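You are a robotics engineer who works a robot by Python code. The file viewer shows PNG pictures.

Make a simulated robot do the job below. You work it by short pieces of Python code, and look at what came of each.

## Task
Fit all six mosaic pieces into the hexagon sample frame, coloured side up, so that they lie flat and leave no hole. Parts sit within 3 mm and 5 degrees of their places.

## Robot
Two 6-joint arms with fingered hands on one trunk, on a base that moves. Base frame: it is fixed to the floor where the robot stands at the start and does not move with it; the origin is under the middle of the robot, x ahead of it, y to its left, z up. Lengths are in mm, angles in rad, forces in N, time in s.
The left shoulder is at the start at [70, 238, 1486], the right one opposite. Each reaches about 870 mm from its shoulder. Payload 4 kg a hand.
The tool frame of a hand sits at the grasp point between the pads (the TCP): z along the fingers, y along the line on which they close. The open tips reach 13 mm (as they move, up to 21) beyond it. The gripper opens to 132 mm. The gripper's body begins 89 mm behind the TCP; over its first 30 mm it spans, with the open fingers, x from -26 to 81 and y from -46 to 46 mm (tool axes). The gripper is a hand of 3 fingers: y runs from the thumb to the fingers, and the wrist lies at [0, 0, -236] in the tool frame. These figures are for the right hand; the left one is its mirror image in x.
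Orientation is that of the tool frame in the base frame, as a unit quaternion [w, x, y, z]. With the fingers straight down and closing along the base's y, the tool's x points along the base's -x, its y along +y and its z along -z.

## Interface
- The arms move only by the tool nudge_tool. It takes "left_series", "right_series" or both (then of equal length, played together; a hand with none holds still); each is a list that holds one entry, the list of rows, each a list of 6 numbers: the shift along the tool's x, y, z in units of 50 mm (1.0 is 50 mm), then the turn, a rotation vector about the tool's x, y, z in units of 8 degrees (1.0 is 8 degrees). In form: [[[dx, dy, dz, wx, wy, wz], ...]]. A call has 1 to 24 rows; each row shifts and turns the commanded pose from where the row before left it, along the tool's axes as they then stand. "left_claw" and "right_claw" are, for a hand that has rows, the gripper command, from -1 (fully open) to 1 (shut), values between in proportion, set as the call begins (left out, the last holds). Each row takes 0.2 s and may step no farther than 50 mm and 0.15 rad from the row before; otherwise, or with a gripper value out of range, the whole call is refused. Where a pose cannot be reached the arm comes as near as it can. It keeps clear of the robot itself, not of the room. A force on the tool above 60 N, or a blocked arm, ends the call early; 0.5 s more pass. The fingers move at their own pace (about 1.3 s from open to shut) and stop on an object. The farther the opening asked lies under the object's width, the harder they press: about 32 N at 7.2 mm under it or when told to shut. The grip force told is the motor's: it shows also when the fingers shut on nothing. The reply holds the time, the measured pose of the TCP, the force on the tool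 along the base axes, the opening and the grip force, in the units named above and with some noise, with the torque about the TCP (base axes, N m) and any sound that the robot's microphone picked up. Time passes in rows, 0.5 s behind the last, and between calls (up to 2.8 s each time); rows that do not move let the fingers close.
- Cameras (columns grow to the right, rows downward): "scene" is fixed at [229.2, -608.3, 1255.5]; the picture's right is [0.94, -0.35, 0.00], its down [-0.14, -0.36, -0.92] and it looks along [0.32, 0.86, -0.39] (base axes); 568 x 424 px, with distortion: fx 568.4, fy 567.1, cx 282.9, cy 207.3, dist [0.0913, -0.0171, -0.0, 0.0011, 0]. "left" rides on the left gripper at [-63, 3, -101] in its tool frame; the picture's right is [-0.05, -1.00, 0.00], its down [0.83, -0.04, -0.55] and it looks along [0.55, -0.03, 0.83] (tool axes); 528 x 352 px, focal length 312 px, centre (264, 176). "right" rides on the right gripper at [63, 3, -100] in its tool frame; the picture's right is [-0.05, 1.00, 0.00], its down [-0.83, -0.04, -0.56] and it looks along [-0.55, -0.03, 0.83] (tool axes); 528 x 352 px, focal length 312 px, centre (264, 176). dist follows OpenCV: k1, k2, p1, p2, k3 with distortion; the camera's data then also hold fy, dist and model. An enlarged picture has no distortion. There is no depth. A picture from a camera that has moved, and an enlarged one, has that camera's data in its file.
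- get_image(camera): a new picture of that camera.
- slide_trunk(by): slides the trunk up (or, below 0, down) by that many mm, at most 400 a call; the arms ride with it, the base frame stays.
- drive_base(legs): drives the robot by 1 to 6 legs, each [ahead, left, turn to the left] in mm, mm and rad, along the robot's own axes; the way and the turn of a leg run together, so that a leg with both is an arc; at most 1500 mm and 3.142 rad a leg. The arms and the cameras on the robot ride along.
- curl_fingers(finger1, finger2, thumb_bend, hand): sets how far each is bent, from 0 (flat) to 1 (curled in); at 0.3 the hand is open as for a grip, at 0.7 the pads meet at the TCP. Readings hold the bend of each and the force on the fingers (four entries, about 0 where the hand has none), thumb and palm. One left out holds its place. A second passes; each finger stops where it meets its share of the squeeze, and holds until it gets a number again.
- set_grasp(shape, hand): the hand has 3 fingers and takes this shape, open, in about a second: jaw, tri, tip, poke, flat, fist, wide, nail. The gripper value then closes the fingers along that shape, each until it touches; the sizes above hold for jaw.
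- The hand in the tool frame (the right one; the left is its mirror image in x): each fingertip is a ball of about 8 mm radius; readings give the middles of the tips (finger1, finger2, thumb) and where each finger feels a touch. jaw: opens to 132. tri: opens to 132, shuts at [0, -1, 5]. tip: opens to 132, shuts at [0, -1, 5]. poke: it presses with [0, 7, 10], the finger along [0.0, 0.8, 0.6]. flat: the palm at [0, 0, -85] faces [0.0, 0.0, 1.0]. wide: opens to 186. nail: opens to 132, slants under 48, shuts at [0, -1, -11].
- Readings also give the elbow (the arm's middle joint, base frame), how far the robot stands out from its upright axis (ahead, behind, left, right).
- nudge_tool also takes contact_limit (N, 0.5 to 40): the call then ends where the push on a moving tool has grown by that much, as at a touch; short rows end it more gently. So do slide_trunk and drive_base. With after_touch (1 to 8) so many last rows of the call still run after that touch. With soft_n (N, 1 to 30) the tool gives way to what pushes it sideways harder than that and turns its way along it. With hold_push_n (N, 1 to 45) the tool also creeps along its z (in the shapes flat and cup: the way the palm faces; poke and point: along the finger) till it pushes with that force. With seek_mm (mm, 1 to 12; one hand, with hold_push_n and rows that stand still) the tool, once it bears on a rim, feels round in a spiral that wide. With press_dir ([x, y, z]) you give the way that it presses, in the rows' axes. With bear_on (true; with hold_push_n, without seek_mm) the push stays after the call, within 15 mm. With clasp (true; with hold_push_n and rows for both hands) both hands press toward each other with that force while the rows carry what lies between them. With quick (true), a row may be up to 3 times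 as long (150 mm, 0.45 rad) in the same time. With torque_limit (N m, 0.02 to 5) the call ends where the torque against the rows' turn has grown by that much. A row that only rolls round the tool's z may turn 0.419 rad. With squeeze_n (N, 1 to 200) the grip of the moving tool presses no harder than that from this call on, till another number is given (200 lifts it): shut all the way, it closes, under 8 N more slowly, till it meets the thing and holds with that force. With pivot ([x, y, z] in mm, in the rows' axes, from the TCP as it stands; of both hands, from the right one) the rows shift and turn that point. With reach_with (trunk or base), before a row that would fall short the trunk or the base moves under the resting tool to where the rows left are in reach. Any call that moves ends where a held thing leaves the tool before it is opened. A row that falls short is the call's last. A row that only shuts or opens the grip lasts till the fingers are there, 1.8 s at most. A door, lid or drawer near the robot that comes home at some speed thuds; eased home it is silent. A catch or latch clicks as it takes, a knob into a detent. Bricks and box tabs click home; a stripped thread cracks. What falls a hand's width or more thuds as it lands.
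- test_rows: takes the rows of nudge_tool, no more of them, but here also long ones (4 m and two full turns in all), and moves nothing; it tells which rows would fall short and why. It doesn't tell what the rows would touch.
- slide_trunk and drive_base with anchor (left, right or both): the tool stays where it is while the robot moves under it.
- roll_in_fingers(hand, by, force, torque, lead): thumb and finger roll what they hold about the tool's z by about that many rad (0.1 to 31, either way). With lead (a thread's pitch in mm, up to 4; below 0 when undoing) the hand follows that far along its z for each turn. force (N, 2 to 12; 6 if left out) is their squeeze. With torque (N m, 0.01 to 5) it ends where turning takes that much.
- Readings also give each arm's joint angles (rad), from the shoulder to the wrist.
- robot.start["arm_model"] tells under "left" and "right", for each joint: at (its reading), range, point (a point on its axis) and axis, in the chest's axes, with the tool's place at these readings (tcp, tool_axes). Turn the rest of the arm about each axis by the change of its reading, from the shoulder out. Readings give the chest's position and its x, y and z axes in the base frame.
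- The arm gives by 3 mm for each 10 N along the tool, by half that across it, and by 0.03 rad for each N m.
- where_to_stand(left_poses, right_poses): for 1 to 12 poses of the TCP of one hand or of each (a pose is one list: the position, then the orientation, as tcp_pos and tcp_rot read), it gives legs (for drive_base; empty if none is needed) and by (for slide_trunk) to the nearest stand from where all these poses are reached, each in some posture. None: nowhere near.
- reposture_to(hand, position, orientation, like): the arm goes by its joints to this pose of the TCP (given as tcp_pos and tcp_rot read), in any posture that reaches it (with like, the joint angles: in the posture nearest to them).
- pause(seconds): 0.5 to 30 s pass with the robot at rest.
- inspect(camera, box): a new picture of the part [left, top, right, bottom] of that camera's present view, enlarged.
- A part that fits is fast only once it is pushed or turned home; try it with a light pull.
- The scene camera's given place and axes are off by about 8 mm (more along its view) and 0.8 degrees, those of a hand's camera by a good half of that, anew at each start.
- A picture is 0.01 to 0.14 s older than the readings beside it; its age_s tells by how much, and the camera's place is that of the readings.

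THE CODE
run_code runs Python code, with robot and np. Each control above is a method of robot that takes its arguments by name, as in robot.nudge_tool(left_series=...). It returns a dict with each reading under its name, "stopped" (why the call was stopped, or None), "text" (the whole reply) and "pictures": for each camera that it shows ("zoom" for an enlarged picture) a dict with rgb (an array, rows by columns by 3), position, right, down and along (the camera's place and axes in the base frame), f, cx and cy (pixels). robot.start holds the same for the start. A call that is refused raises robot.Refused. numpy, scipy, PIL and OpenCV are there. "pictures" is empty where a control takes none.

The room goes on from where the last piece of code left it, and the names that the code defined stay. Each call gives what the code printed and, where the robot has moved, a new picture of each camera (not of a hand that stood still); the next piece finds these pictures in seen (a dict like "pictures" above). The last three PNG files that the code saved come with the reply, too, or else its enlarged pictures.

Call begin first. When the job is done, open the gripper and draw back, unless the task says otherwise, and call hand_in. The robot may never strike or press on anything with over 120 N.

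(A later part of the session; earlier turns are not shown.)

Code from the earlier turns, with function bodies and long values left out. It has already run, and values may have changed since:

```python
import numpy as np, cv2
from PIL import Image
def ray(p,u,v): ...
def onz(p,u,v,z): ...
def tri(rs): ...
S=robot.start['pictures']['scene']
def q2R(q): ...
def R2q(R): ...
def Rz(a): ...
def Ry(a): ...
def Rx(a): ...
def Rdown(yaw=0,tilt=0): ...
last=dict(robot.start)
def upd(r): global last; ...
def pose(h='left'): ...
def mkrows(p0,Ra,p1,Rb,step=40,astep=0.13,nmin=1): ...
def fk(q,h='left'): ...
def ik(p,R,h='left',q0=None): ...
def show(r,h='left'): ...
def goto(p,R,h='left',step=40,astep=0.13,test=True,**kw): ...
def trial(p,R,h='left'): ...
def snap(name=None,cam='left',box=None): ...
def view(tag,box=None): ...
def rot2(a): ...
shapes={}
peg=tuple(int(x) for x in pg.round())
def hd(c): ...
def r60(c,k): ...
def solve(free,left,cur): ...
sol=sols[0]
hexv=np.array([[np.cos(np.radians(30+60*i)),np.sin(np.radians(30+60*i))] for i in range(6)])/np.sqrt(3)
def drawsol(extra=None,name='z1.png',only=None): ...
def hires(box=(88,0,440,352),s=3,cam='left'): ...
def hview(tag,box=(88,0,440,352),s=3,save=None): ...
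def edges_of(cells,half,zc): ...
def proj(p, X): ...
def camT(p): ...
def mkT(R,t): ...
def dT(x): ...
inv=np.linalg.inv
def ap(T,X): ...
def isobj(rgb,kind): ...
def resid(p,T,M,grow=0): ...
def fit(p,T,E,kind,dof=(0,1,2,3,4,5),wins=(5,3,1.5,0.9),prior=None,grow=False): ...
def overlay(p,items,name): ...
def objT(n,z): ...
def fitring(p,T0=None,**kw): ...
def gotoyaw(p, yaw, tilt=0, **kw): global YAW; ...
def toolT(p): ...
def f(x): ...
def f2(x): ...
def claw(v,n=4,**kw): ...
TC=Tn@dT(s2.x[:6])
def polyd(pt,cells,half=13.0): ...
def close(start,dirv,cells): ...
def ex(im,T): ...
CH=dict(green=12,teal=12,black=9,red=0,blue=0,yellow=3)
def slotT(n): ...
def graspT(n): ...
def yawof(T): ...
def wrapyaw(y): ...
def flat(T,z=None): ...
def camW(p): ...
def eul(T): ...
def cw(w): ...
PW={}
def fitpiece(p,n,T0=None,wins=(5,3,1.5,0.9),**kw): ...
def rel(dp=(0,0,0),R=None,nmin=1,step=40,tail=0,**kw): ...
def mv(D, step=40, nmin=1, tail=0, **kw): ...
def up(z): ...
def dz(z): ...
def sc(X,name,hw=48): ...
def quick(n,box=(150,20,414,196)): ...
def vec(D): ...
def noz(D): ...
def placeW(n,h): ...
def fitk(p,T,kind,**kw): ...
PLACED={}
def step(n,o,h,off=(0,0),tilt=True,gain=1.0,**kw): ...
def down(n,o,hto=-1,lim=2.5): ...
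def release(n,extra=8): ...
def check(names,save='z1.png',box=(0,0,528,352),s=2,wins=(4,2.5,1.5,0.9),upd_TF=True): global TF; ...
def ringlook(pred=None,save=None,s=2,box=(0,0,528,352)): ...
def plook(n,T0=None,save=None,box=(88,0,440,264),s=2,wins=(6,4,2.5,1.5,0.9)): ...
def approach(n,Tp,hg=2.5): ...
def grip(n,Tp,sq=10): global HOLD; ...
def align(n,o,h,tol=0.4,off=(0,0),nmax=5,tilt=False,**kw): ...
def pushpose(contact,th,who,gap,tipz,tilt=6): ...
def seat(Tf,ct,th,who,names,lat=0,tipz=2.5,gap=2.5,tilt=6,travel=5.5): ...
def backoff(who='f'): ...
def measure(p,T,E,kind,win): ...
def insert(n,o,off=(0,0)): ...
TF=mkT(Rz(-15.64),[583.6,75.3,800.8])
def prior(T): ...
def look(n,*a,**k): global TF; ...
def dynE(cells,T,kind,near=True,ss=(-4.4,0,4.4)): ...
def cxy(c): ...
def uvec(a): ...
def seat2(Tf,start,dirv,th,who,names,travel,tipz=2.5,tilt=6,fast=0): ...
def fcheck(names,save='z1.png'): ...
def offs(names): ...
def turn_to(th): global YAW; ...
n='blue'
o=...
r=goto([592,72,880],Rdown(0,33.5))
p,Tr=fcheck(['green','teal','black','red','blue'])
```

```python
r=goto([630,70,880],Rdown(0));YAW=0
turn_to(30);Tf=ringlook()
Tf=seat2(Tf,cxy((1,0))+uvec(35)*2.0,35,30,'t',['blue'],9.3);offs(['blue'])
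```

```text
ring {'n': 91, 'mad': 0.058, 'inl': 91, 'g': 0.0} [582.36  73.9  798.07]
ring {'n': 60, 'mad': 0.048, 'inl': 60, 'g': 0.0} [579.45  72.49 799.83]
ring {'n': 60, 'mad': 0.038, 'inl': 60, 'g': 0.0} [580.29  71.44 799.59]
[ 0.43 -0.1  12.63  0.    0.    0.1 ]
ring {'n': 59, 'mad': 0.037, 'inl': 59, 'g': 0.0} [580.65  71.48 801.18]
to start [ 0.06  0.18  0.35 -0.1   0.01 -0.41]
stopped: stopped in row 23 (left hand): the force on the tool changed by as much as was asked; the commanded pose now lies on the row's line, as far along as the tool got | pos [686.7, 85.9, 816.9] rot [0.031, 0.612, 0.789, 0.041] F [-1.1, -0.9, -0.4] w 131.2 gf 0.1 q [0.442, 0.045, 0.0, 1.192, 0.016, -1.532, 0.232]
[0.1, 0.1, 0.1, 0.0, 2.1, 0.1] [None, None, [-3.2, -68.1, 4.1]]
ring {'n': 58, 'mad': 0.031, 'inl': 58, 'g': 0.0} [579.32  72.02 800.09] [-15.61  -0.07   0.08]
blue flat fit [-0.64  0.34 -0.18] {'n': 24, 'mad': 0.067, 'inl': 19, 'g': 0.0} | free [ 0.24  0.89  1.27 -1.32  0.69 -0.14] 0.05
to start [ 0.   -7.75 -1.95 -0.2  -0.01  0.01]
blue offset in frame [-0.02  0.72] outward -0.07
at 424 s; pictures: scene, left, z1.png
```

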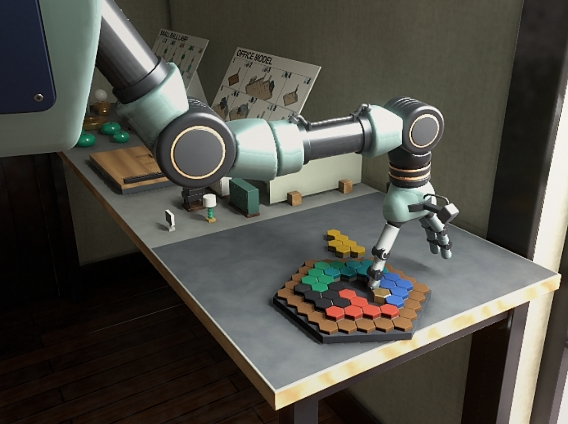

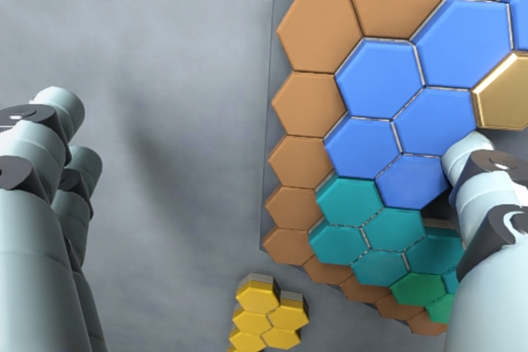

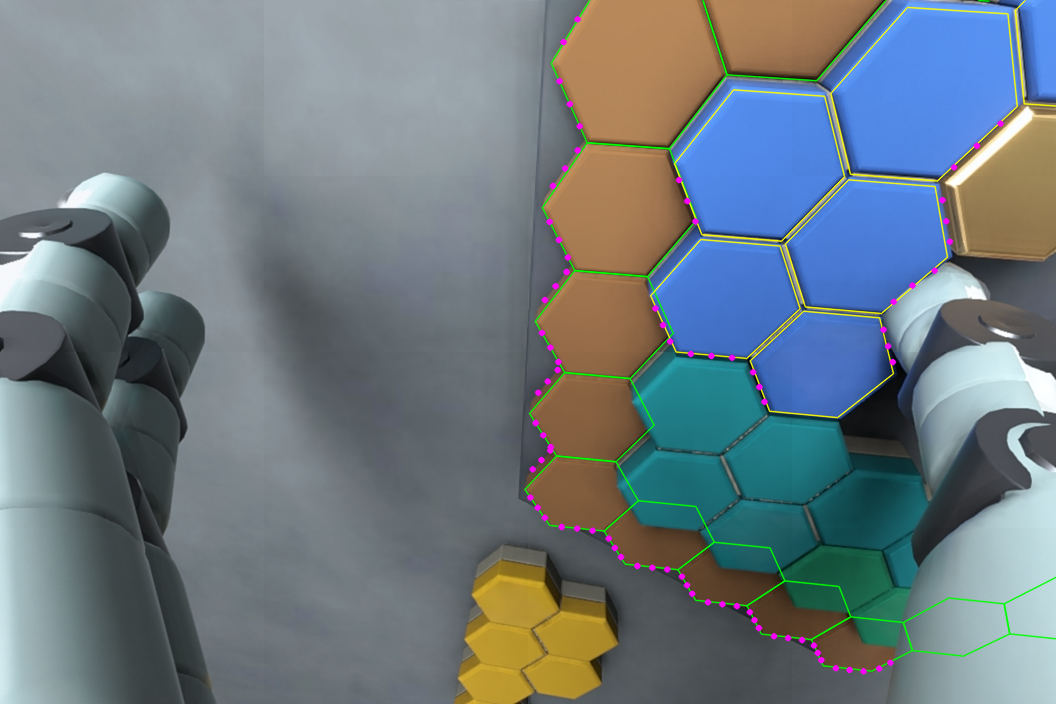

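```python
backoff('t')
r=gotoyaw([630,70,885],0);r=goto([592,72,880],Rdown(0,33.5))
p,Tr=fcheck(['green','teal','black','red','blue'],None)
# clearance of the yellow slot to the measured neighbours
def clear(off=(0,0),a=0):
    cen=np.mean([cxy(c) for c in sol['yellow'][2]],0);out={}
    pts=np.array([cen+rot2(a)@(cxy(c)+v*26*f+w*26*(1-f)-cen)+off for c in sol['yellow'][2] for v,w in zip(hexv,np.roll(hexv,1,0)) for f in(0,0.5)])
    for m,T in PLACED.items():
        q=ap(inv(T),np.c_[pts,np.full(len(pts),8)])[:,:2];out[m]=round(min(polyd(x,shapes[m])[0] for x in q),2)
    out['peg']=round(min(polyd(x,[peg])[0] for x in pts),2);return out
print(clear())
n='yellow';CH[n]=13;G=PW[n]@graspT(n);print(G[:3,3],wrapyaw(yawof(G)),wrapyaw(yawof(TF@slotT(n)@graspT(n))))
r=goto([630,120,880],Rdown(0));YAW=0
r=gotoyaw([G[0,3],G[1,3],880],wrapyaw(yawof(G)),left_claw=cw(56));r=gotoyaw([G[0,3],G[1,3],845],wrapyaw(yawof(G)));show(r)
Tp,W,i=plook(n,save='z1.png')
```

```text
ring {'n': 140, 'mad': 0.026, 'inl': 140, 'g': 0.0} [583.44  74.37 798.89] [-15.64   0.13  -0.03]
green flat fit [ 0.01 -0.53  0.22] {'n': 42, 'mad': 0.053, 'inl': 33, 'g': 0.0} | free [-0.01  0.    1.25 -0.13 -0.9   0.52] 0.034
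teal flat fit [ 0.54 -0.41 -0.03] {'n': 39, 'mad': 0.051, 'inl': 36, 'g': 0.0} | free [ 0.37 -0.14  0.58 -0.22 -0.05 -0.07] 0.024
black flat fit [ 0.1  -0.83  0.41] {'n': 67, 'mad': 0.133, 'inl': 52, 'g': 0.0} | free [-0.21 -0.63  1.53  0.99  0.87  0.63] 0.068
red flat fit [ 0.56 -0.31 -0.11] {'n': 45, 'mad': 0.063, 'inl': 38, 'g': 0.0} | free [ 0.56 -0.1   0.9  -1.77  1.62 -0.38] 0.057
blue flat fit [0.42 0.72 0.06] {'n': 36, 'mad': 0.056, 'inl': 30, 'g': 0.0} | free [ 0.07  0.08  1.18  0.8  -0.04  0.29] 0.064
green offset in frame [-0.46  0.25] outward 0.52
teal offset in frame [0.08 0.67] outward 0.67
black offset in frame [-0.77  0.32] outward 0.56
red offset in frame [-0.55 -0.33] outward 0.35
blue offset in frame [ 0.83 -0.  ] outward 0.83
{'green': np.float64(1.4), 'teal': np.float64(1.55), 'black': np.float64(1.04), 'red': np.float64(1.06), 'blue': np.float64(1.38), 'peg': np.float64(1.0)}
[645.07664738 229.56524022 794.        ] -81.6516388800903 -255.6401291349764
stopped: None | pos [647.7, 231.4, 845.2] rot [0.002, 0.653, 0.758, 0.001] F [0.6, -0.7, -0.2] w 55.8 gf 0.1 q [0.424, 0.384, 0.0, 1.211, 0.349, -1.655, 0.016]
yellow {'n': 36, 'mad': 0.059, 'inl': 36, 'g': 0.0} [647.55 286.05 794.64] [-21.44   0.32   0.12]
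at 438 s; pictures: scene, left, z1.png
```

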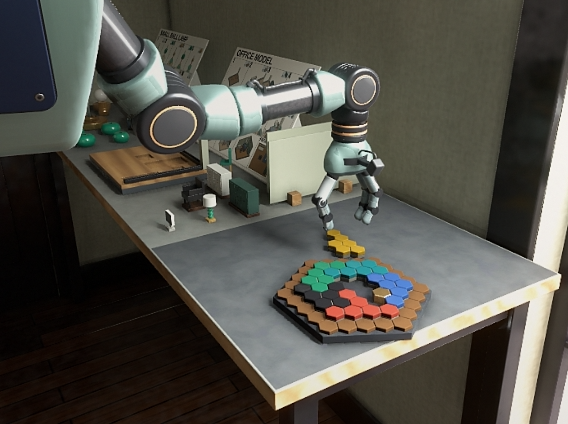

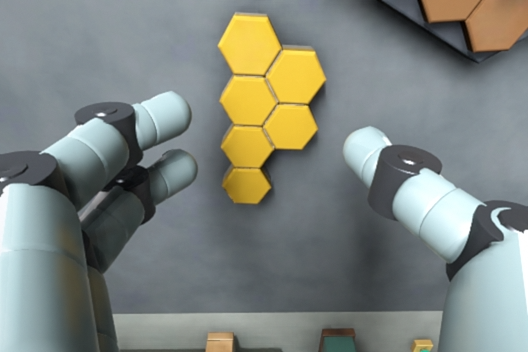

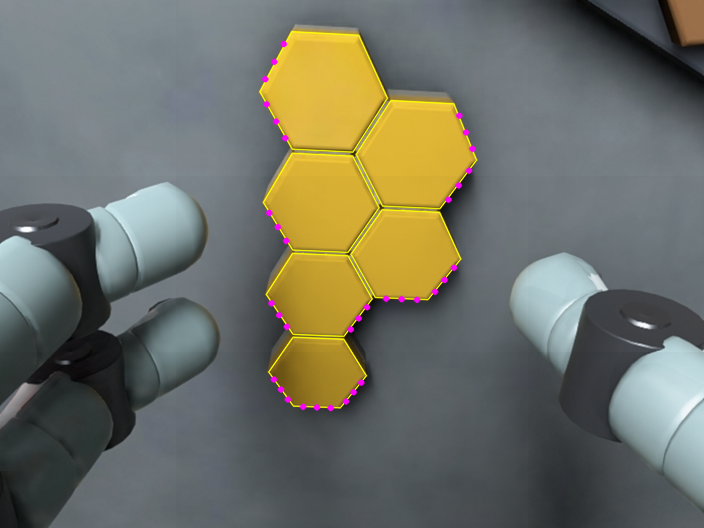

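```python
Tp=approach(n,Tp,2.9);grip(n,Tp)
```

```text
yellow {'n': 36, 'mad': 0.044, 'inl': 36, 'g': 0.0} [648.95 285.5  794.76] [-21.7    0.25   0.07]
to go [ 0.7   0.63 12.39 -0.22 -0.25 -0.28]
yellow {'n': 33, 'mad': 0.053, 'inl': 33, 'g': 0.0} [648.11 287.03 796.59] [-21.5    0.28   0.05]
to go [-0.7   0.28  0.34 -0.28 -0.2   0.26]
stopped: None | pos [645.0, 230.8, 798.3] rot [-0.005, 0.651, 0.759, -0.002] F [-0.5, -0.3, 0.4] w 35.2 gf 7.1 q [0.438, 0.347, 0.0, 1.054, 0.309, -1.527, -0.019]
[3.1, 3.5, 0.0, 0.0, 6.5, 0.0] [[-8.8, 20.6, 5.1], [8.0, 21.3, 6.7], [-0.2, -20.4, 6.5]]
stopped: None | pos [645.5, 231.3, 828.4] rot [-0.005, 0.651, 0.759, -0.002] F [-0.6, 0.2, -0.7] w 35.2 gf 10.1 q [0.431, 0.367, 0.0, 1.157, 0.328, -1.618, 0.003]
[4.0, 5.0, 0.1, 0.0, 8.4, 0.0] [[-9.2, 20.1, 5.5], [9.0, 21.2, 4.9], [-1.7, -20.2, 6.7]] [-0.05, 0.59, -0.83]
{'n': 33, 'mad': 0.032, 'inl': 31, 'g': 0.0} hold vs plan [ 0.5  -0.44 -3.47  0.58  1.15  0.58]
at 447 s; pictures: scene, left, z1.png, z2.png
```

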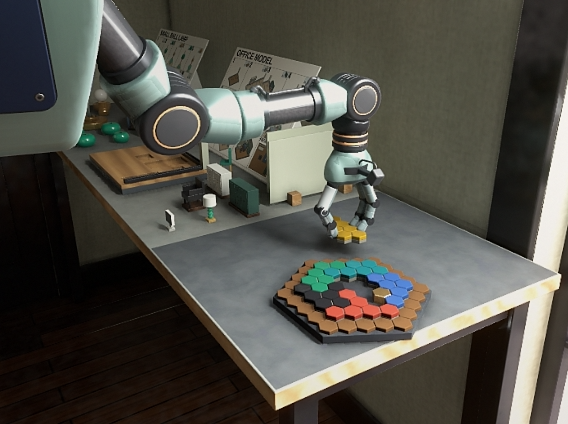

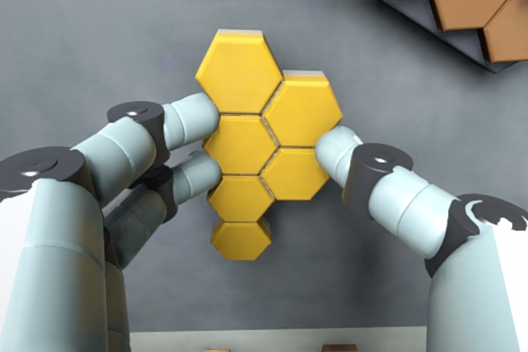

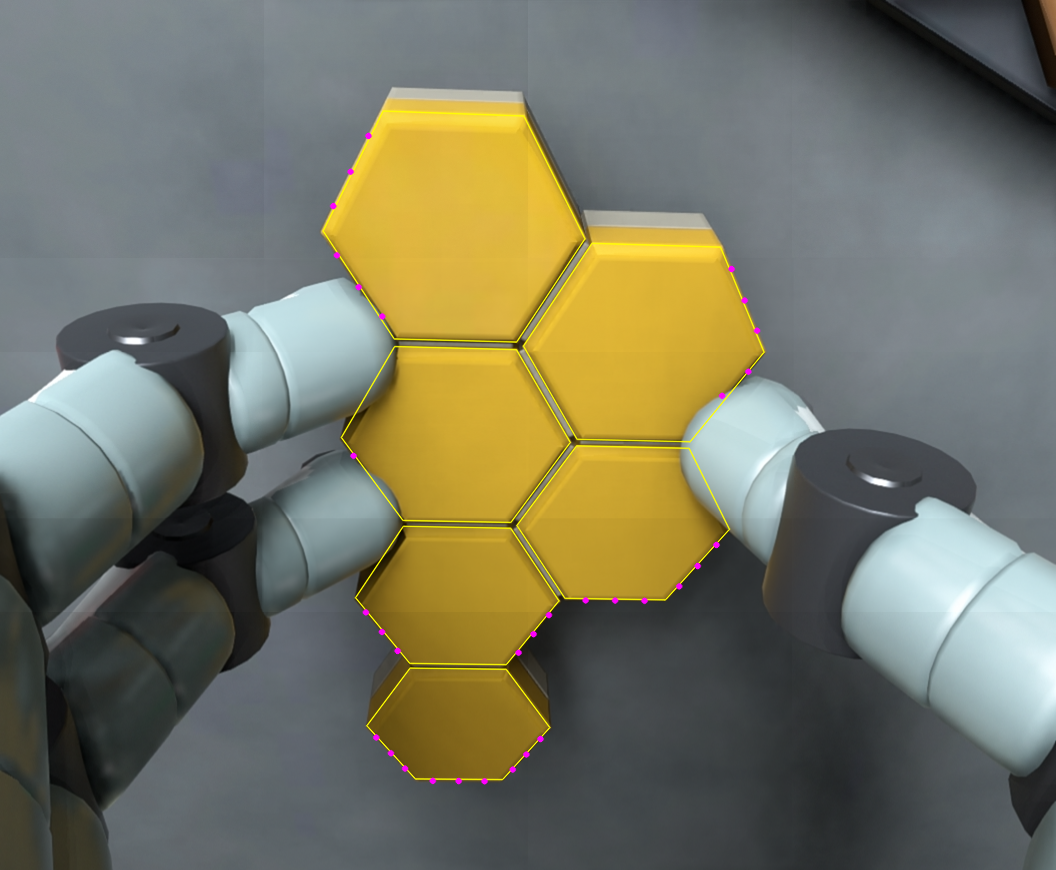

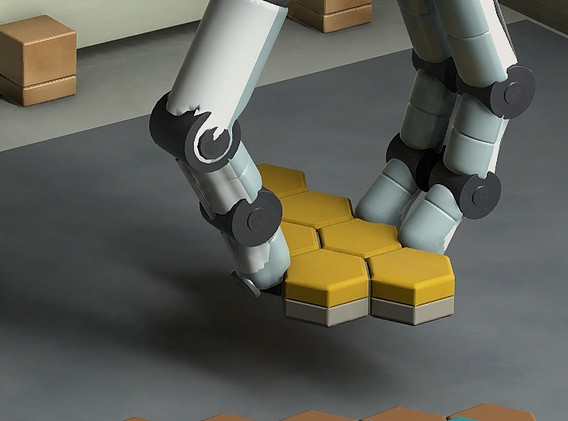

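```python
r=gotoyaw([625,215,852],-170,step=20,astep=0.08)
G=placeW(n,42)
r=gotoyaw(G[:3,3],wrapyaw(yawof(G)),step=20,astep=0.08);show(r)
o=look(n,None,wins=(5,3,2,0.9));pr=step(n,o,24);o=look(n,pred=pr,wins=(3,2,1.5,0.9))
_=sc(pose()[0],'z2.png',60)
```

```text
stopped: None | pos [595.0, 76.6, 850.8] rot [0.0, 0.788, -0.615, -0.003] F [0.2, -0.3, -1.0] w 34.5 gf 10.2 q [0.223, 0.051, 0.0, 1.611, 0.049, -1.84, -2.897]
piece {'n': 25, 'mad': 0.064, 'inl': 22, 'g': 0.0} slip [-0.35  0.06 -1.89 -0.97  0.03  0.21]
ring {'n': 55, 'mad': 0.067, 'inl': 55, 'g': 0.0} [582.49  74.57 799.15] [-15.58   0.     0.09]
>> piece vs slot (z = height over floor) [-1.09 -0.08 38.97 -1.67 -1.49  0.57]
move [-0.56  0.83 15.27  0.46  2.18  0.59]
stopped: stopped in row 3 (left hand): the held thing left the tool; the commanded pose is now the measured one | pos [594.5, 78.3, 836.0] rot [0.008, 0.785, -0.619, 0.017] F [-0.5, -0.1, 0.1] w 12.3 gf 0.0 q [0.199, 0.079, 0.0, 1.592, 0.113, -1.772, -2.899]
piece None slip [-0.  0.  0. -0.  0. -0.]
ring {'n': 48, 'mad': 0.057, 'inl': 48, 'g': 0.0} [582.33  75.63 800.33] [-15.63  -0.11   0.17]
>> piece vs slot (z = height over floor) [-0.74 -0.32 23.29  0.11  0.36 -0.09]
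at 459 s; pictures: scene, left, z1.png, z2.png
```

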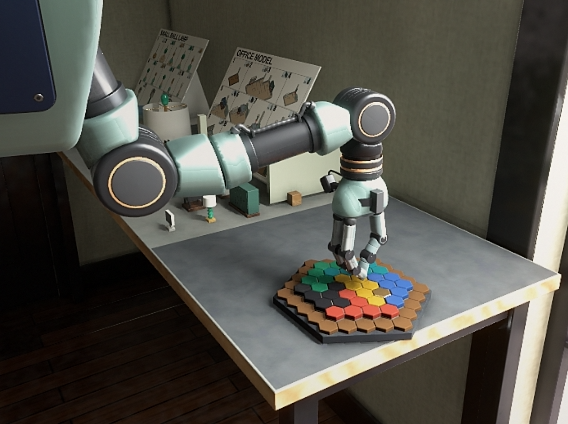

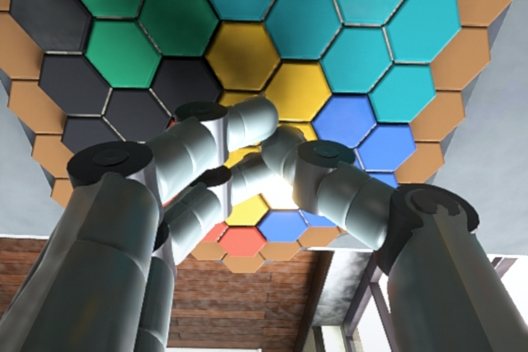

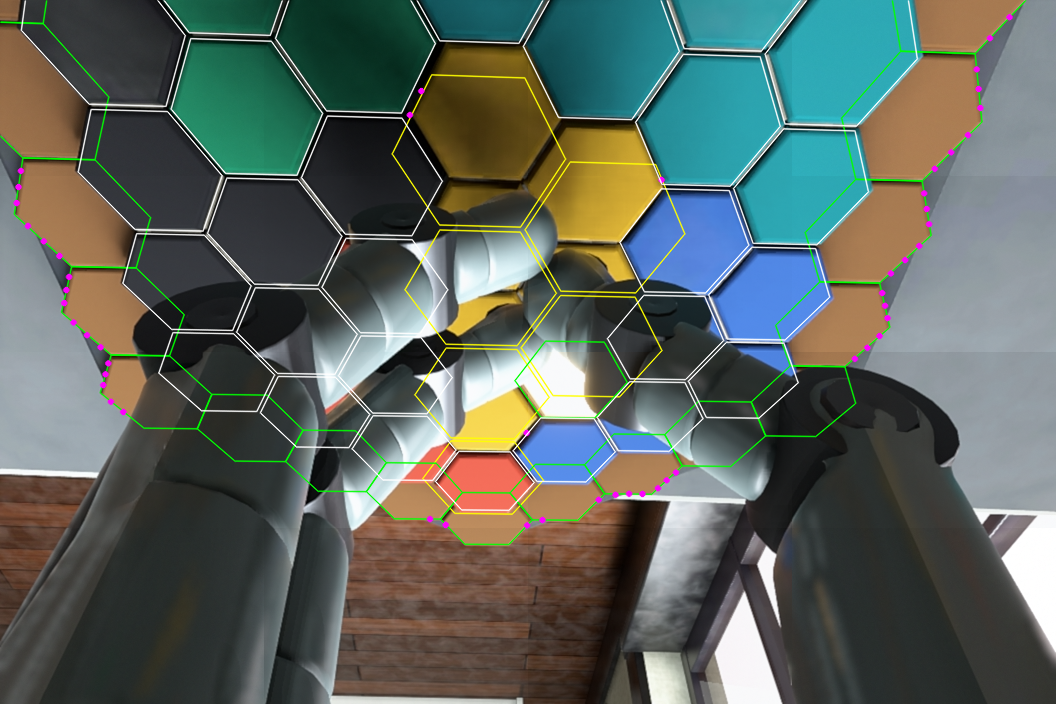

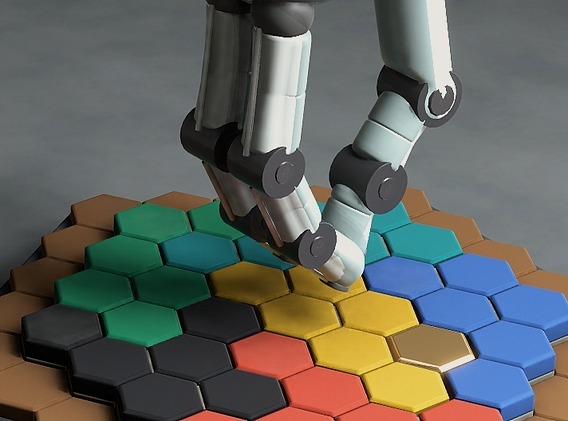

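```python
print(last['text'][-300:])
r=rel([0,0,50],left_claw=-1,step=12)
r=gotoyaw([610,80,885],-120);r=gotoyaw([630,70,885],0);r=goto([588,72,885],Rdown(0,33.5))
PLACED['yellow']=slotT('yellow')@up(8)
p,Tr=fcheck(['green','teal','black','red','blue','yellow'],None);Image.fromarray(p['rgb']).save('z1.png')
_=snap('z2.png','scene',[268,235,438,361]);_=snap('z3.png','scene',[310,255,405,326])
```

```text
-1.368]
right_elbow: [31.9, -583.0, 1109.0]
trunk travel left (down, up): [-786.0, 154.0]
robot x, y, heading: [112.8, -181.5, 0.003]
stands out: [535.0, 266.0, 347.0, 474.0]
chest position: [115.1, -181.3, 1339.8]
chest axes: [[1.0, 0.0032, -0.0012], [-0.0032, 1.0, 0.0005], [0.0012, -0.0005, 1.0]]
ring {'n': 138, 'mad': 0.029, 'inl': 138, 'g': 0.0} [583.4   74.98 798.46] [-15.66   0.17  -0.01]
green flat fit [ 0.02 -0.53  0.22] {'n': 42, 'mad': 0.059, 'inl': 33, 'g': 0.0} | free [-0.05  0.05  1.41 -0.1  -1.23  0.62] 0.039
teal flat fit [ 0.52 -0.44 -0.05] {'n': 39, 'mad': 0.053, 'inl': 36, 'g': 0.0} | free [ 0.33 -0.17  0.62 -0.19 -0.11 -0.04] 0.031
black flat fit [ 0.13 -0.82  0.42] {'n': 64, 'mad': 0.142, 'inl': 52, 'g': 0.0} | free [-0.14 -0.63  1.44  0.89  0.98  0.57] 0.064
red flat fit [ 0.57 -0.26 -0.07] {'n': 41, 'mad': 0.05, 'inl': 37, 'g': 0.0} | free [ 0.48  0.02  1.35 -2.44  2.18 -0.52] 0.059
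blue flat fit [0.41 0.69 0.  ] {'n': 36, 'mad': 0.063, 'inl': 30, 'g': 0.0} | free [ 0.06  0.05  1.17  0.82 -0.09  0.23] 0.065
yellow flat fit [-0.2  -0.73 -0.68] {'n': 47, 'mad': 0.194, 'inl': 35, 'g': 0.0} | free [-0.19 -0.    1.46 -3.21  0.91 -0.87] 0.073
green offset in frame [-0.47  0.24] outward 0.51
teal offset in frame [0.12 0.68] outward 0.68
black offset in frame [-0.78  0.3 ] outward 0.57
red offset in frame [-0.51 -0.36] outward 0.38
blue offset in frame [ 0.81 -0.01] outward 0.8
yellow offset in frame [0.2  0.73] outward -0.05
at 471 s; pictures: scene, left, z1.png, z2.png, z3.png
```

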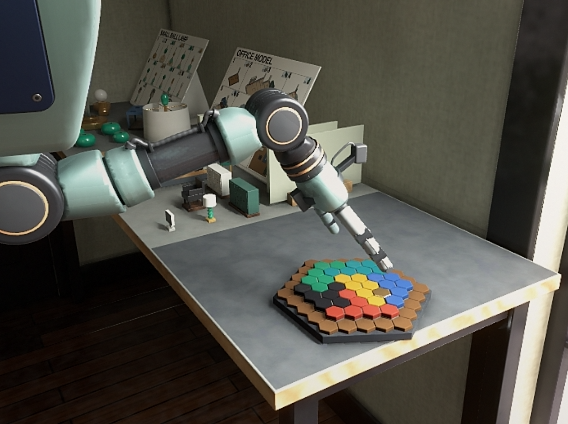

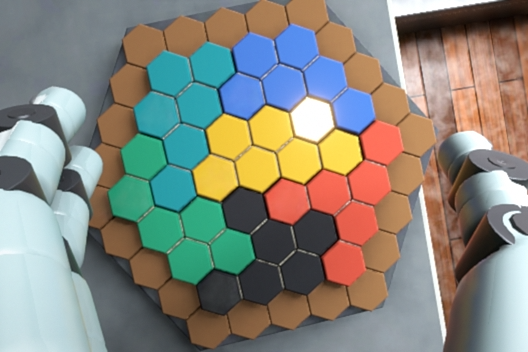

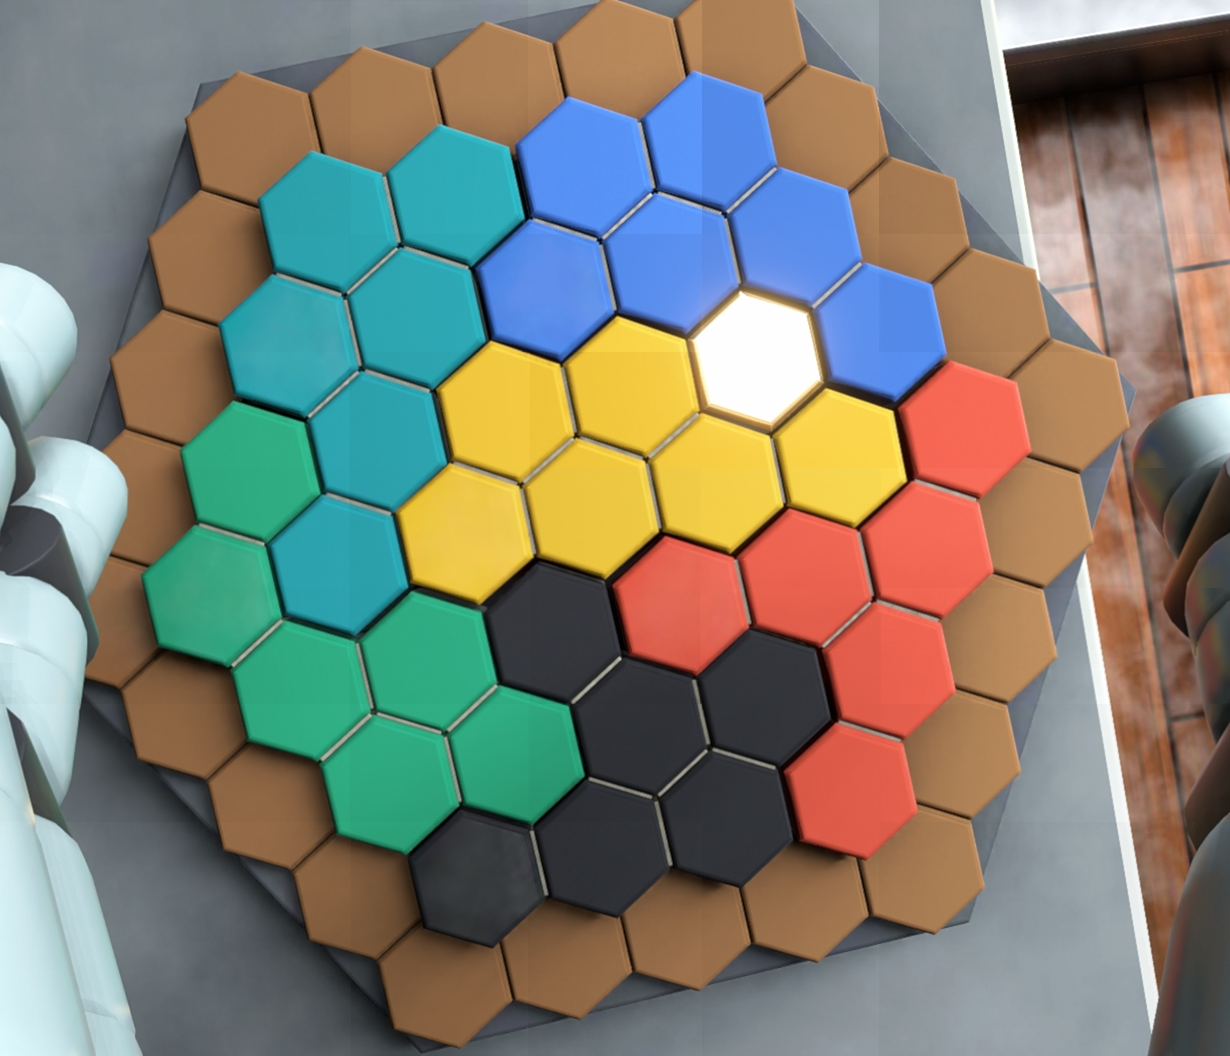

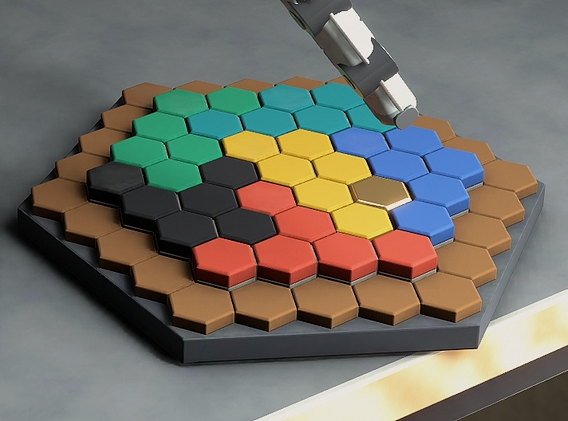

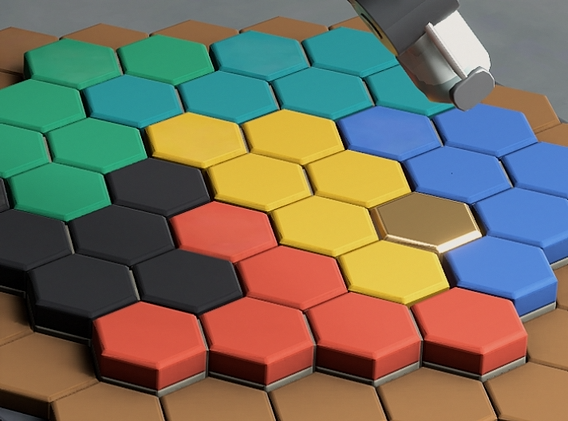

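```python
r=goto([600,130,950],Rdown(0,33.5))
r=upd(robot.slide_trunk(by=130));print(r['stopped'])
b=last['robot x, y, heading'];r=upd(robot.drive_base(legs=[[-60-b[0],-60-b[1],0]]));show(r);print(r['robot x, y, heading'],r['right_gripper_width'])
r=upd(robot.pause(seconds=2))
a=snap(None,'scene')['rgb'];Image.fromarray(np.hstack([S['rgb'],a])).save('z1.png')
_=snap('z2.png','scene',[268,235,438,361])
```

```text
None
stopped: None | pos [424.5, 251.4, 1079.8] rot [0.291, 0.0, 0.957, 0.001] F [-0.7, -0.3, 0.0] w 130.8 gf 0.1 q [-0.127, 0.428, 0.0, 2.157, 0.323, -1.401, 1.801]
[-64.4, -60.4, 0.006] 132.1
at 479 s; pictures: scene, right, left, z1.png, z2.png
```

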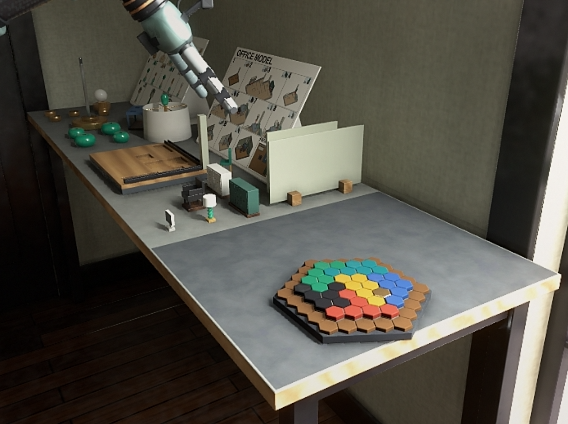

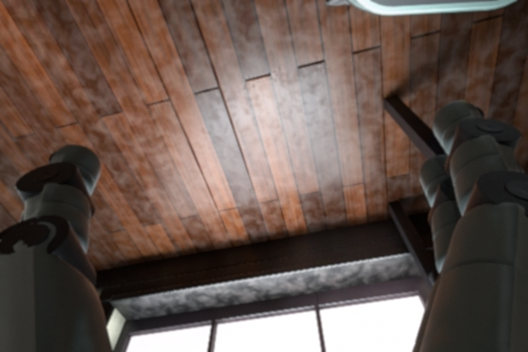

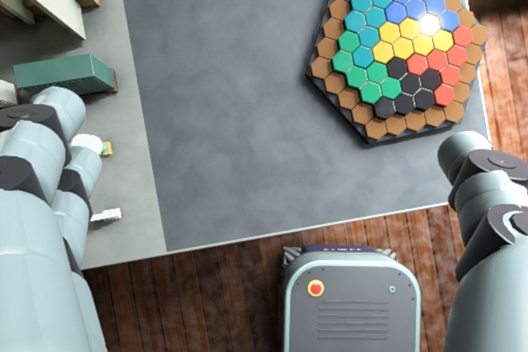

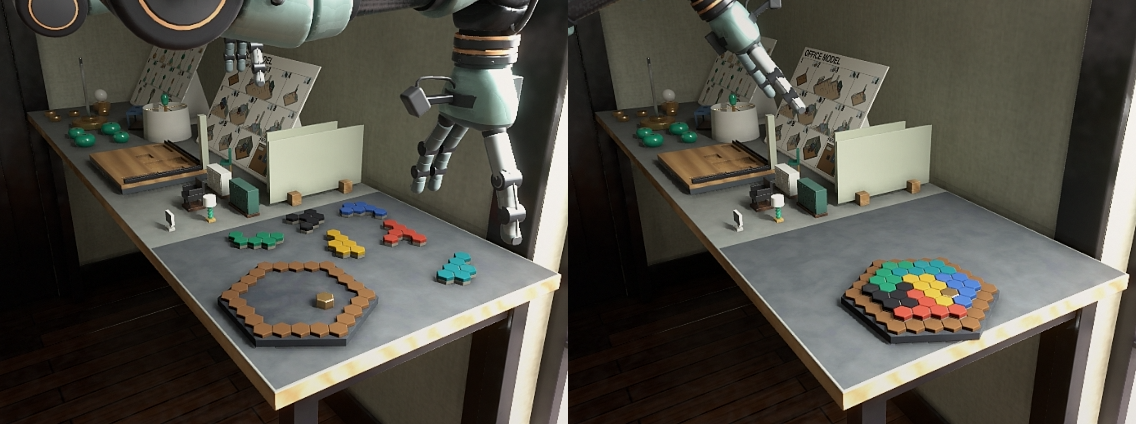

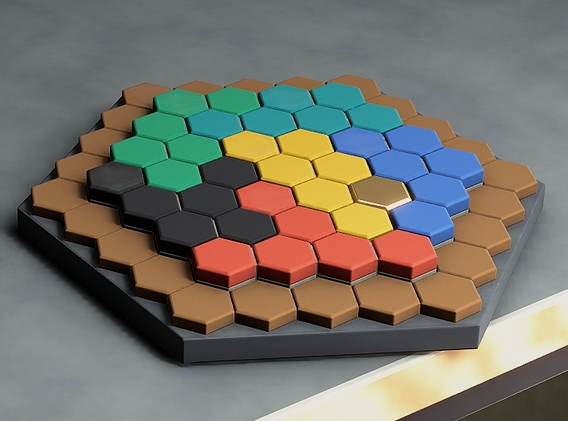

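Request:
hand_in()

```text
Handed in.
```

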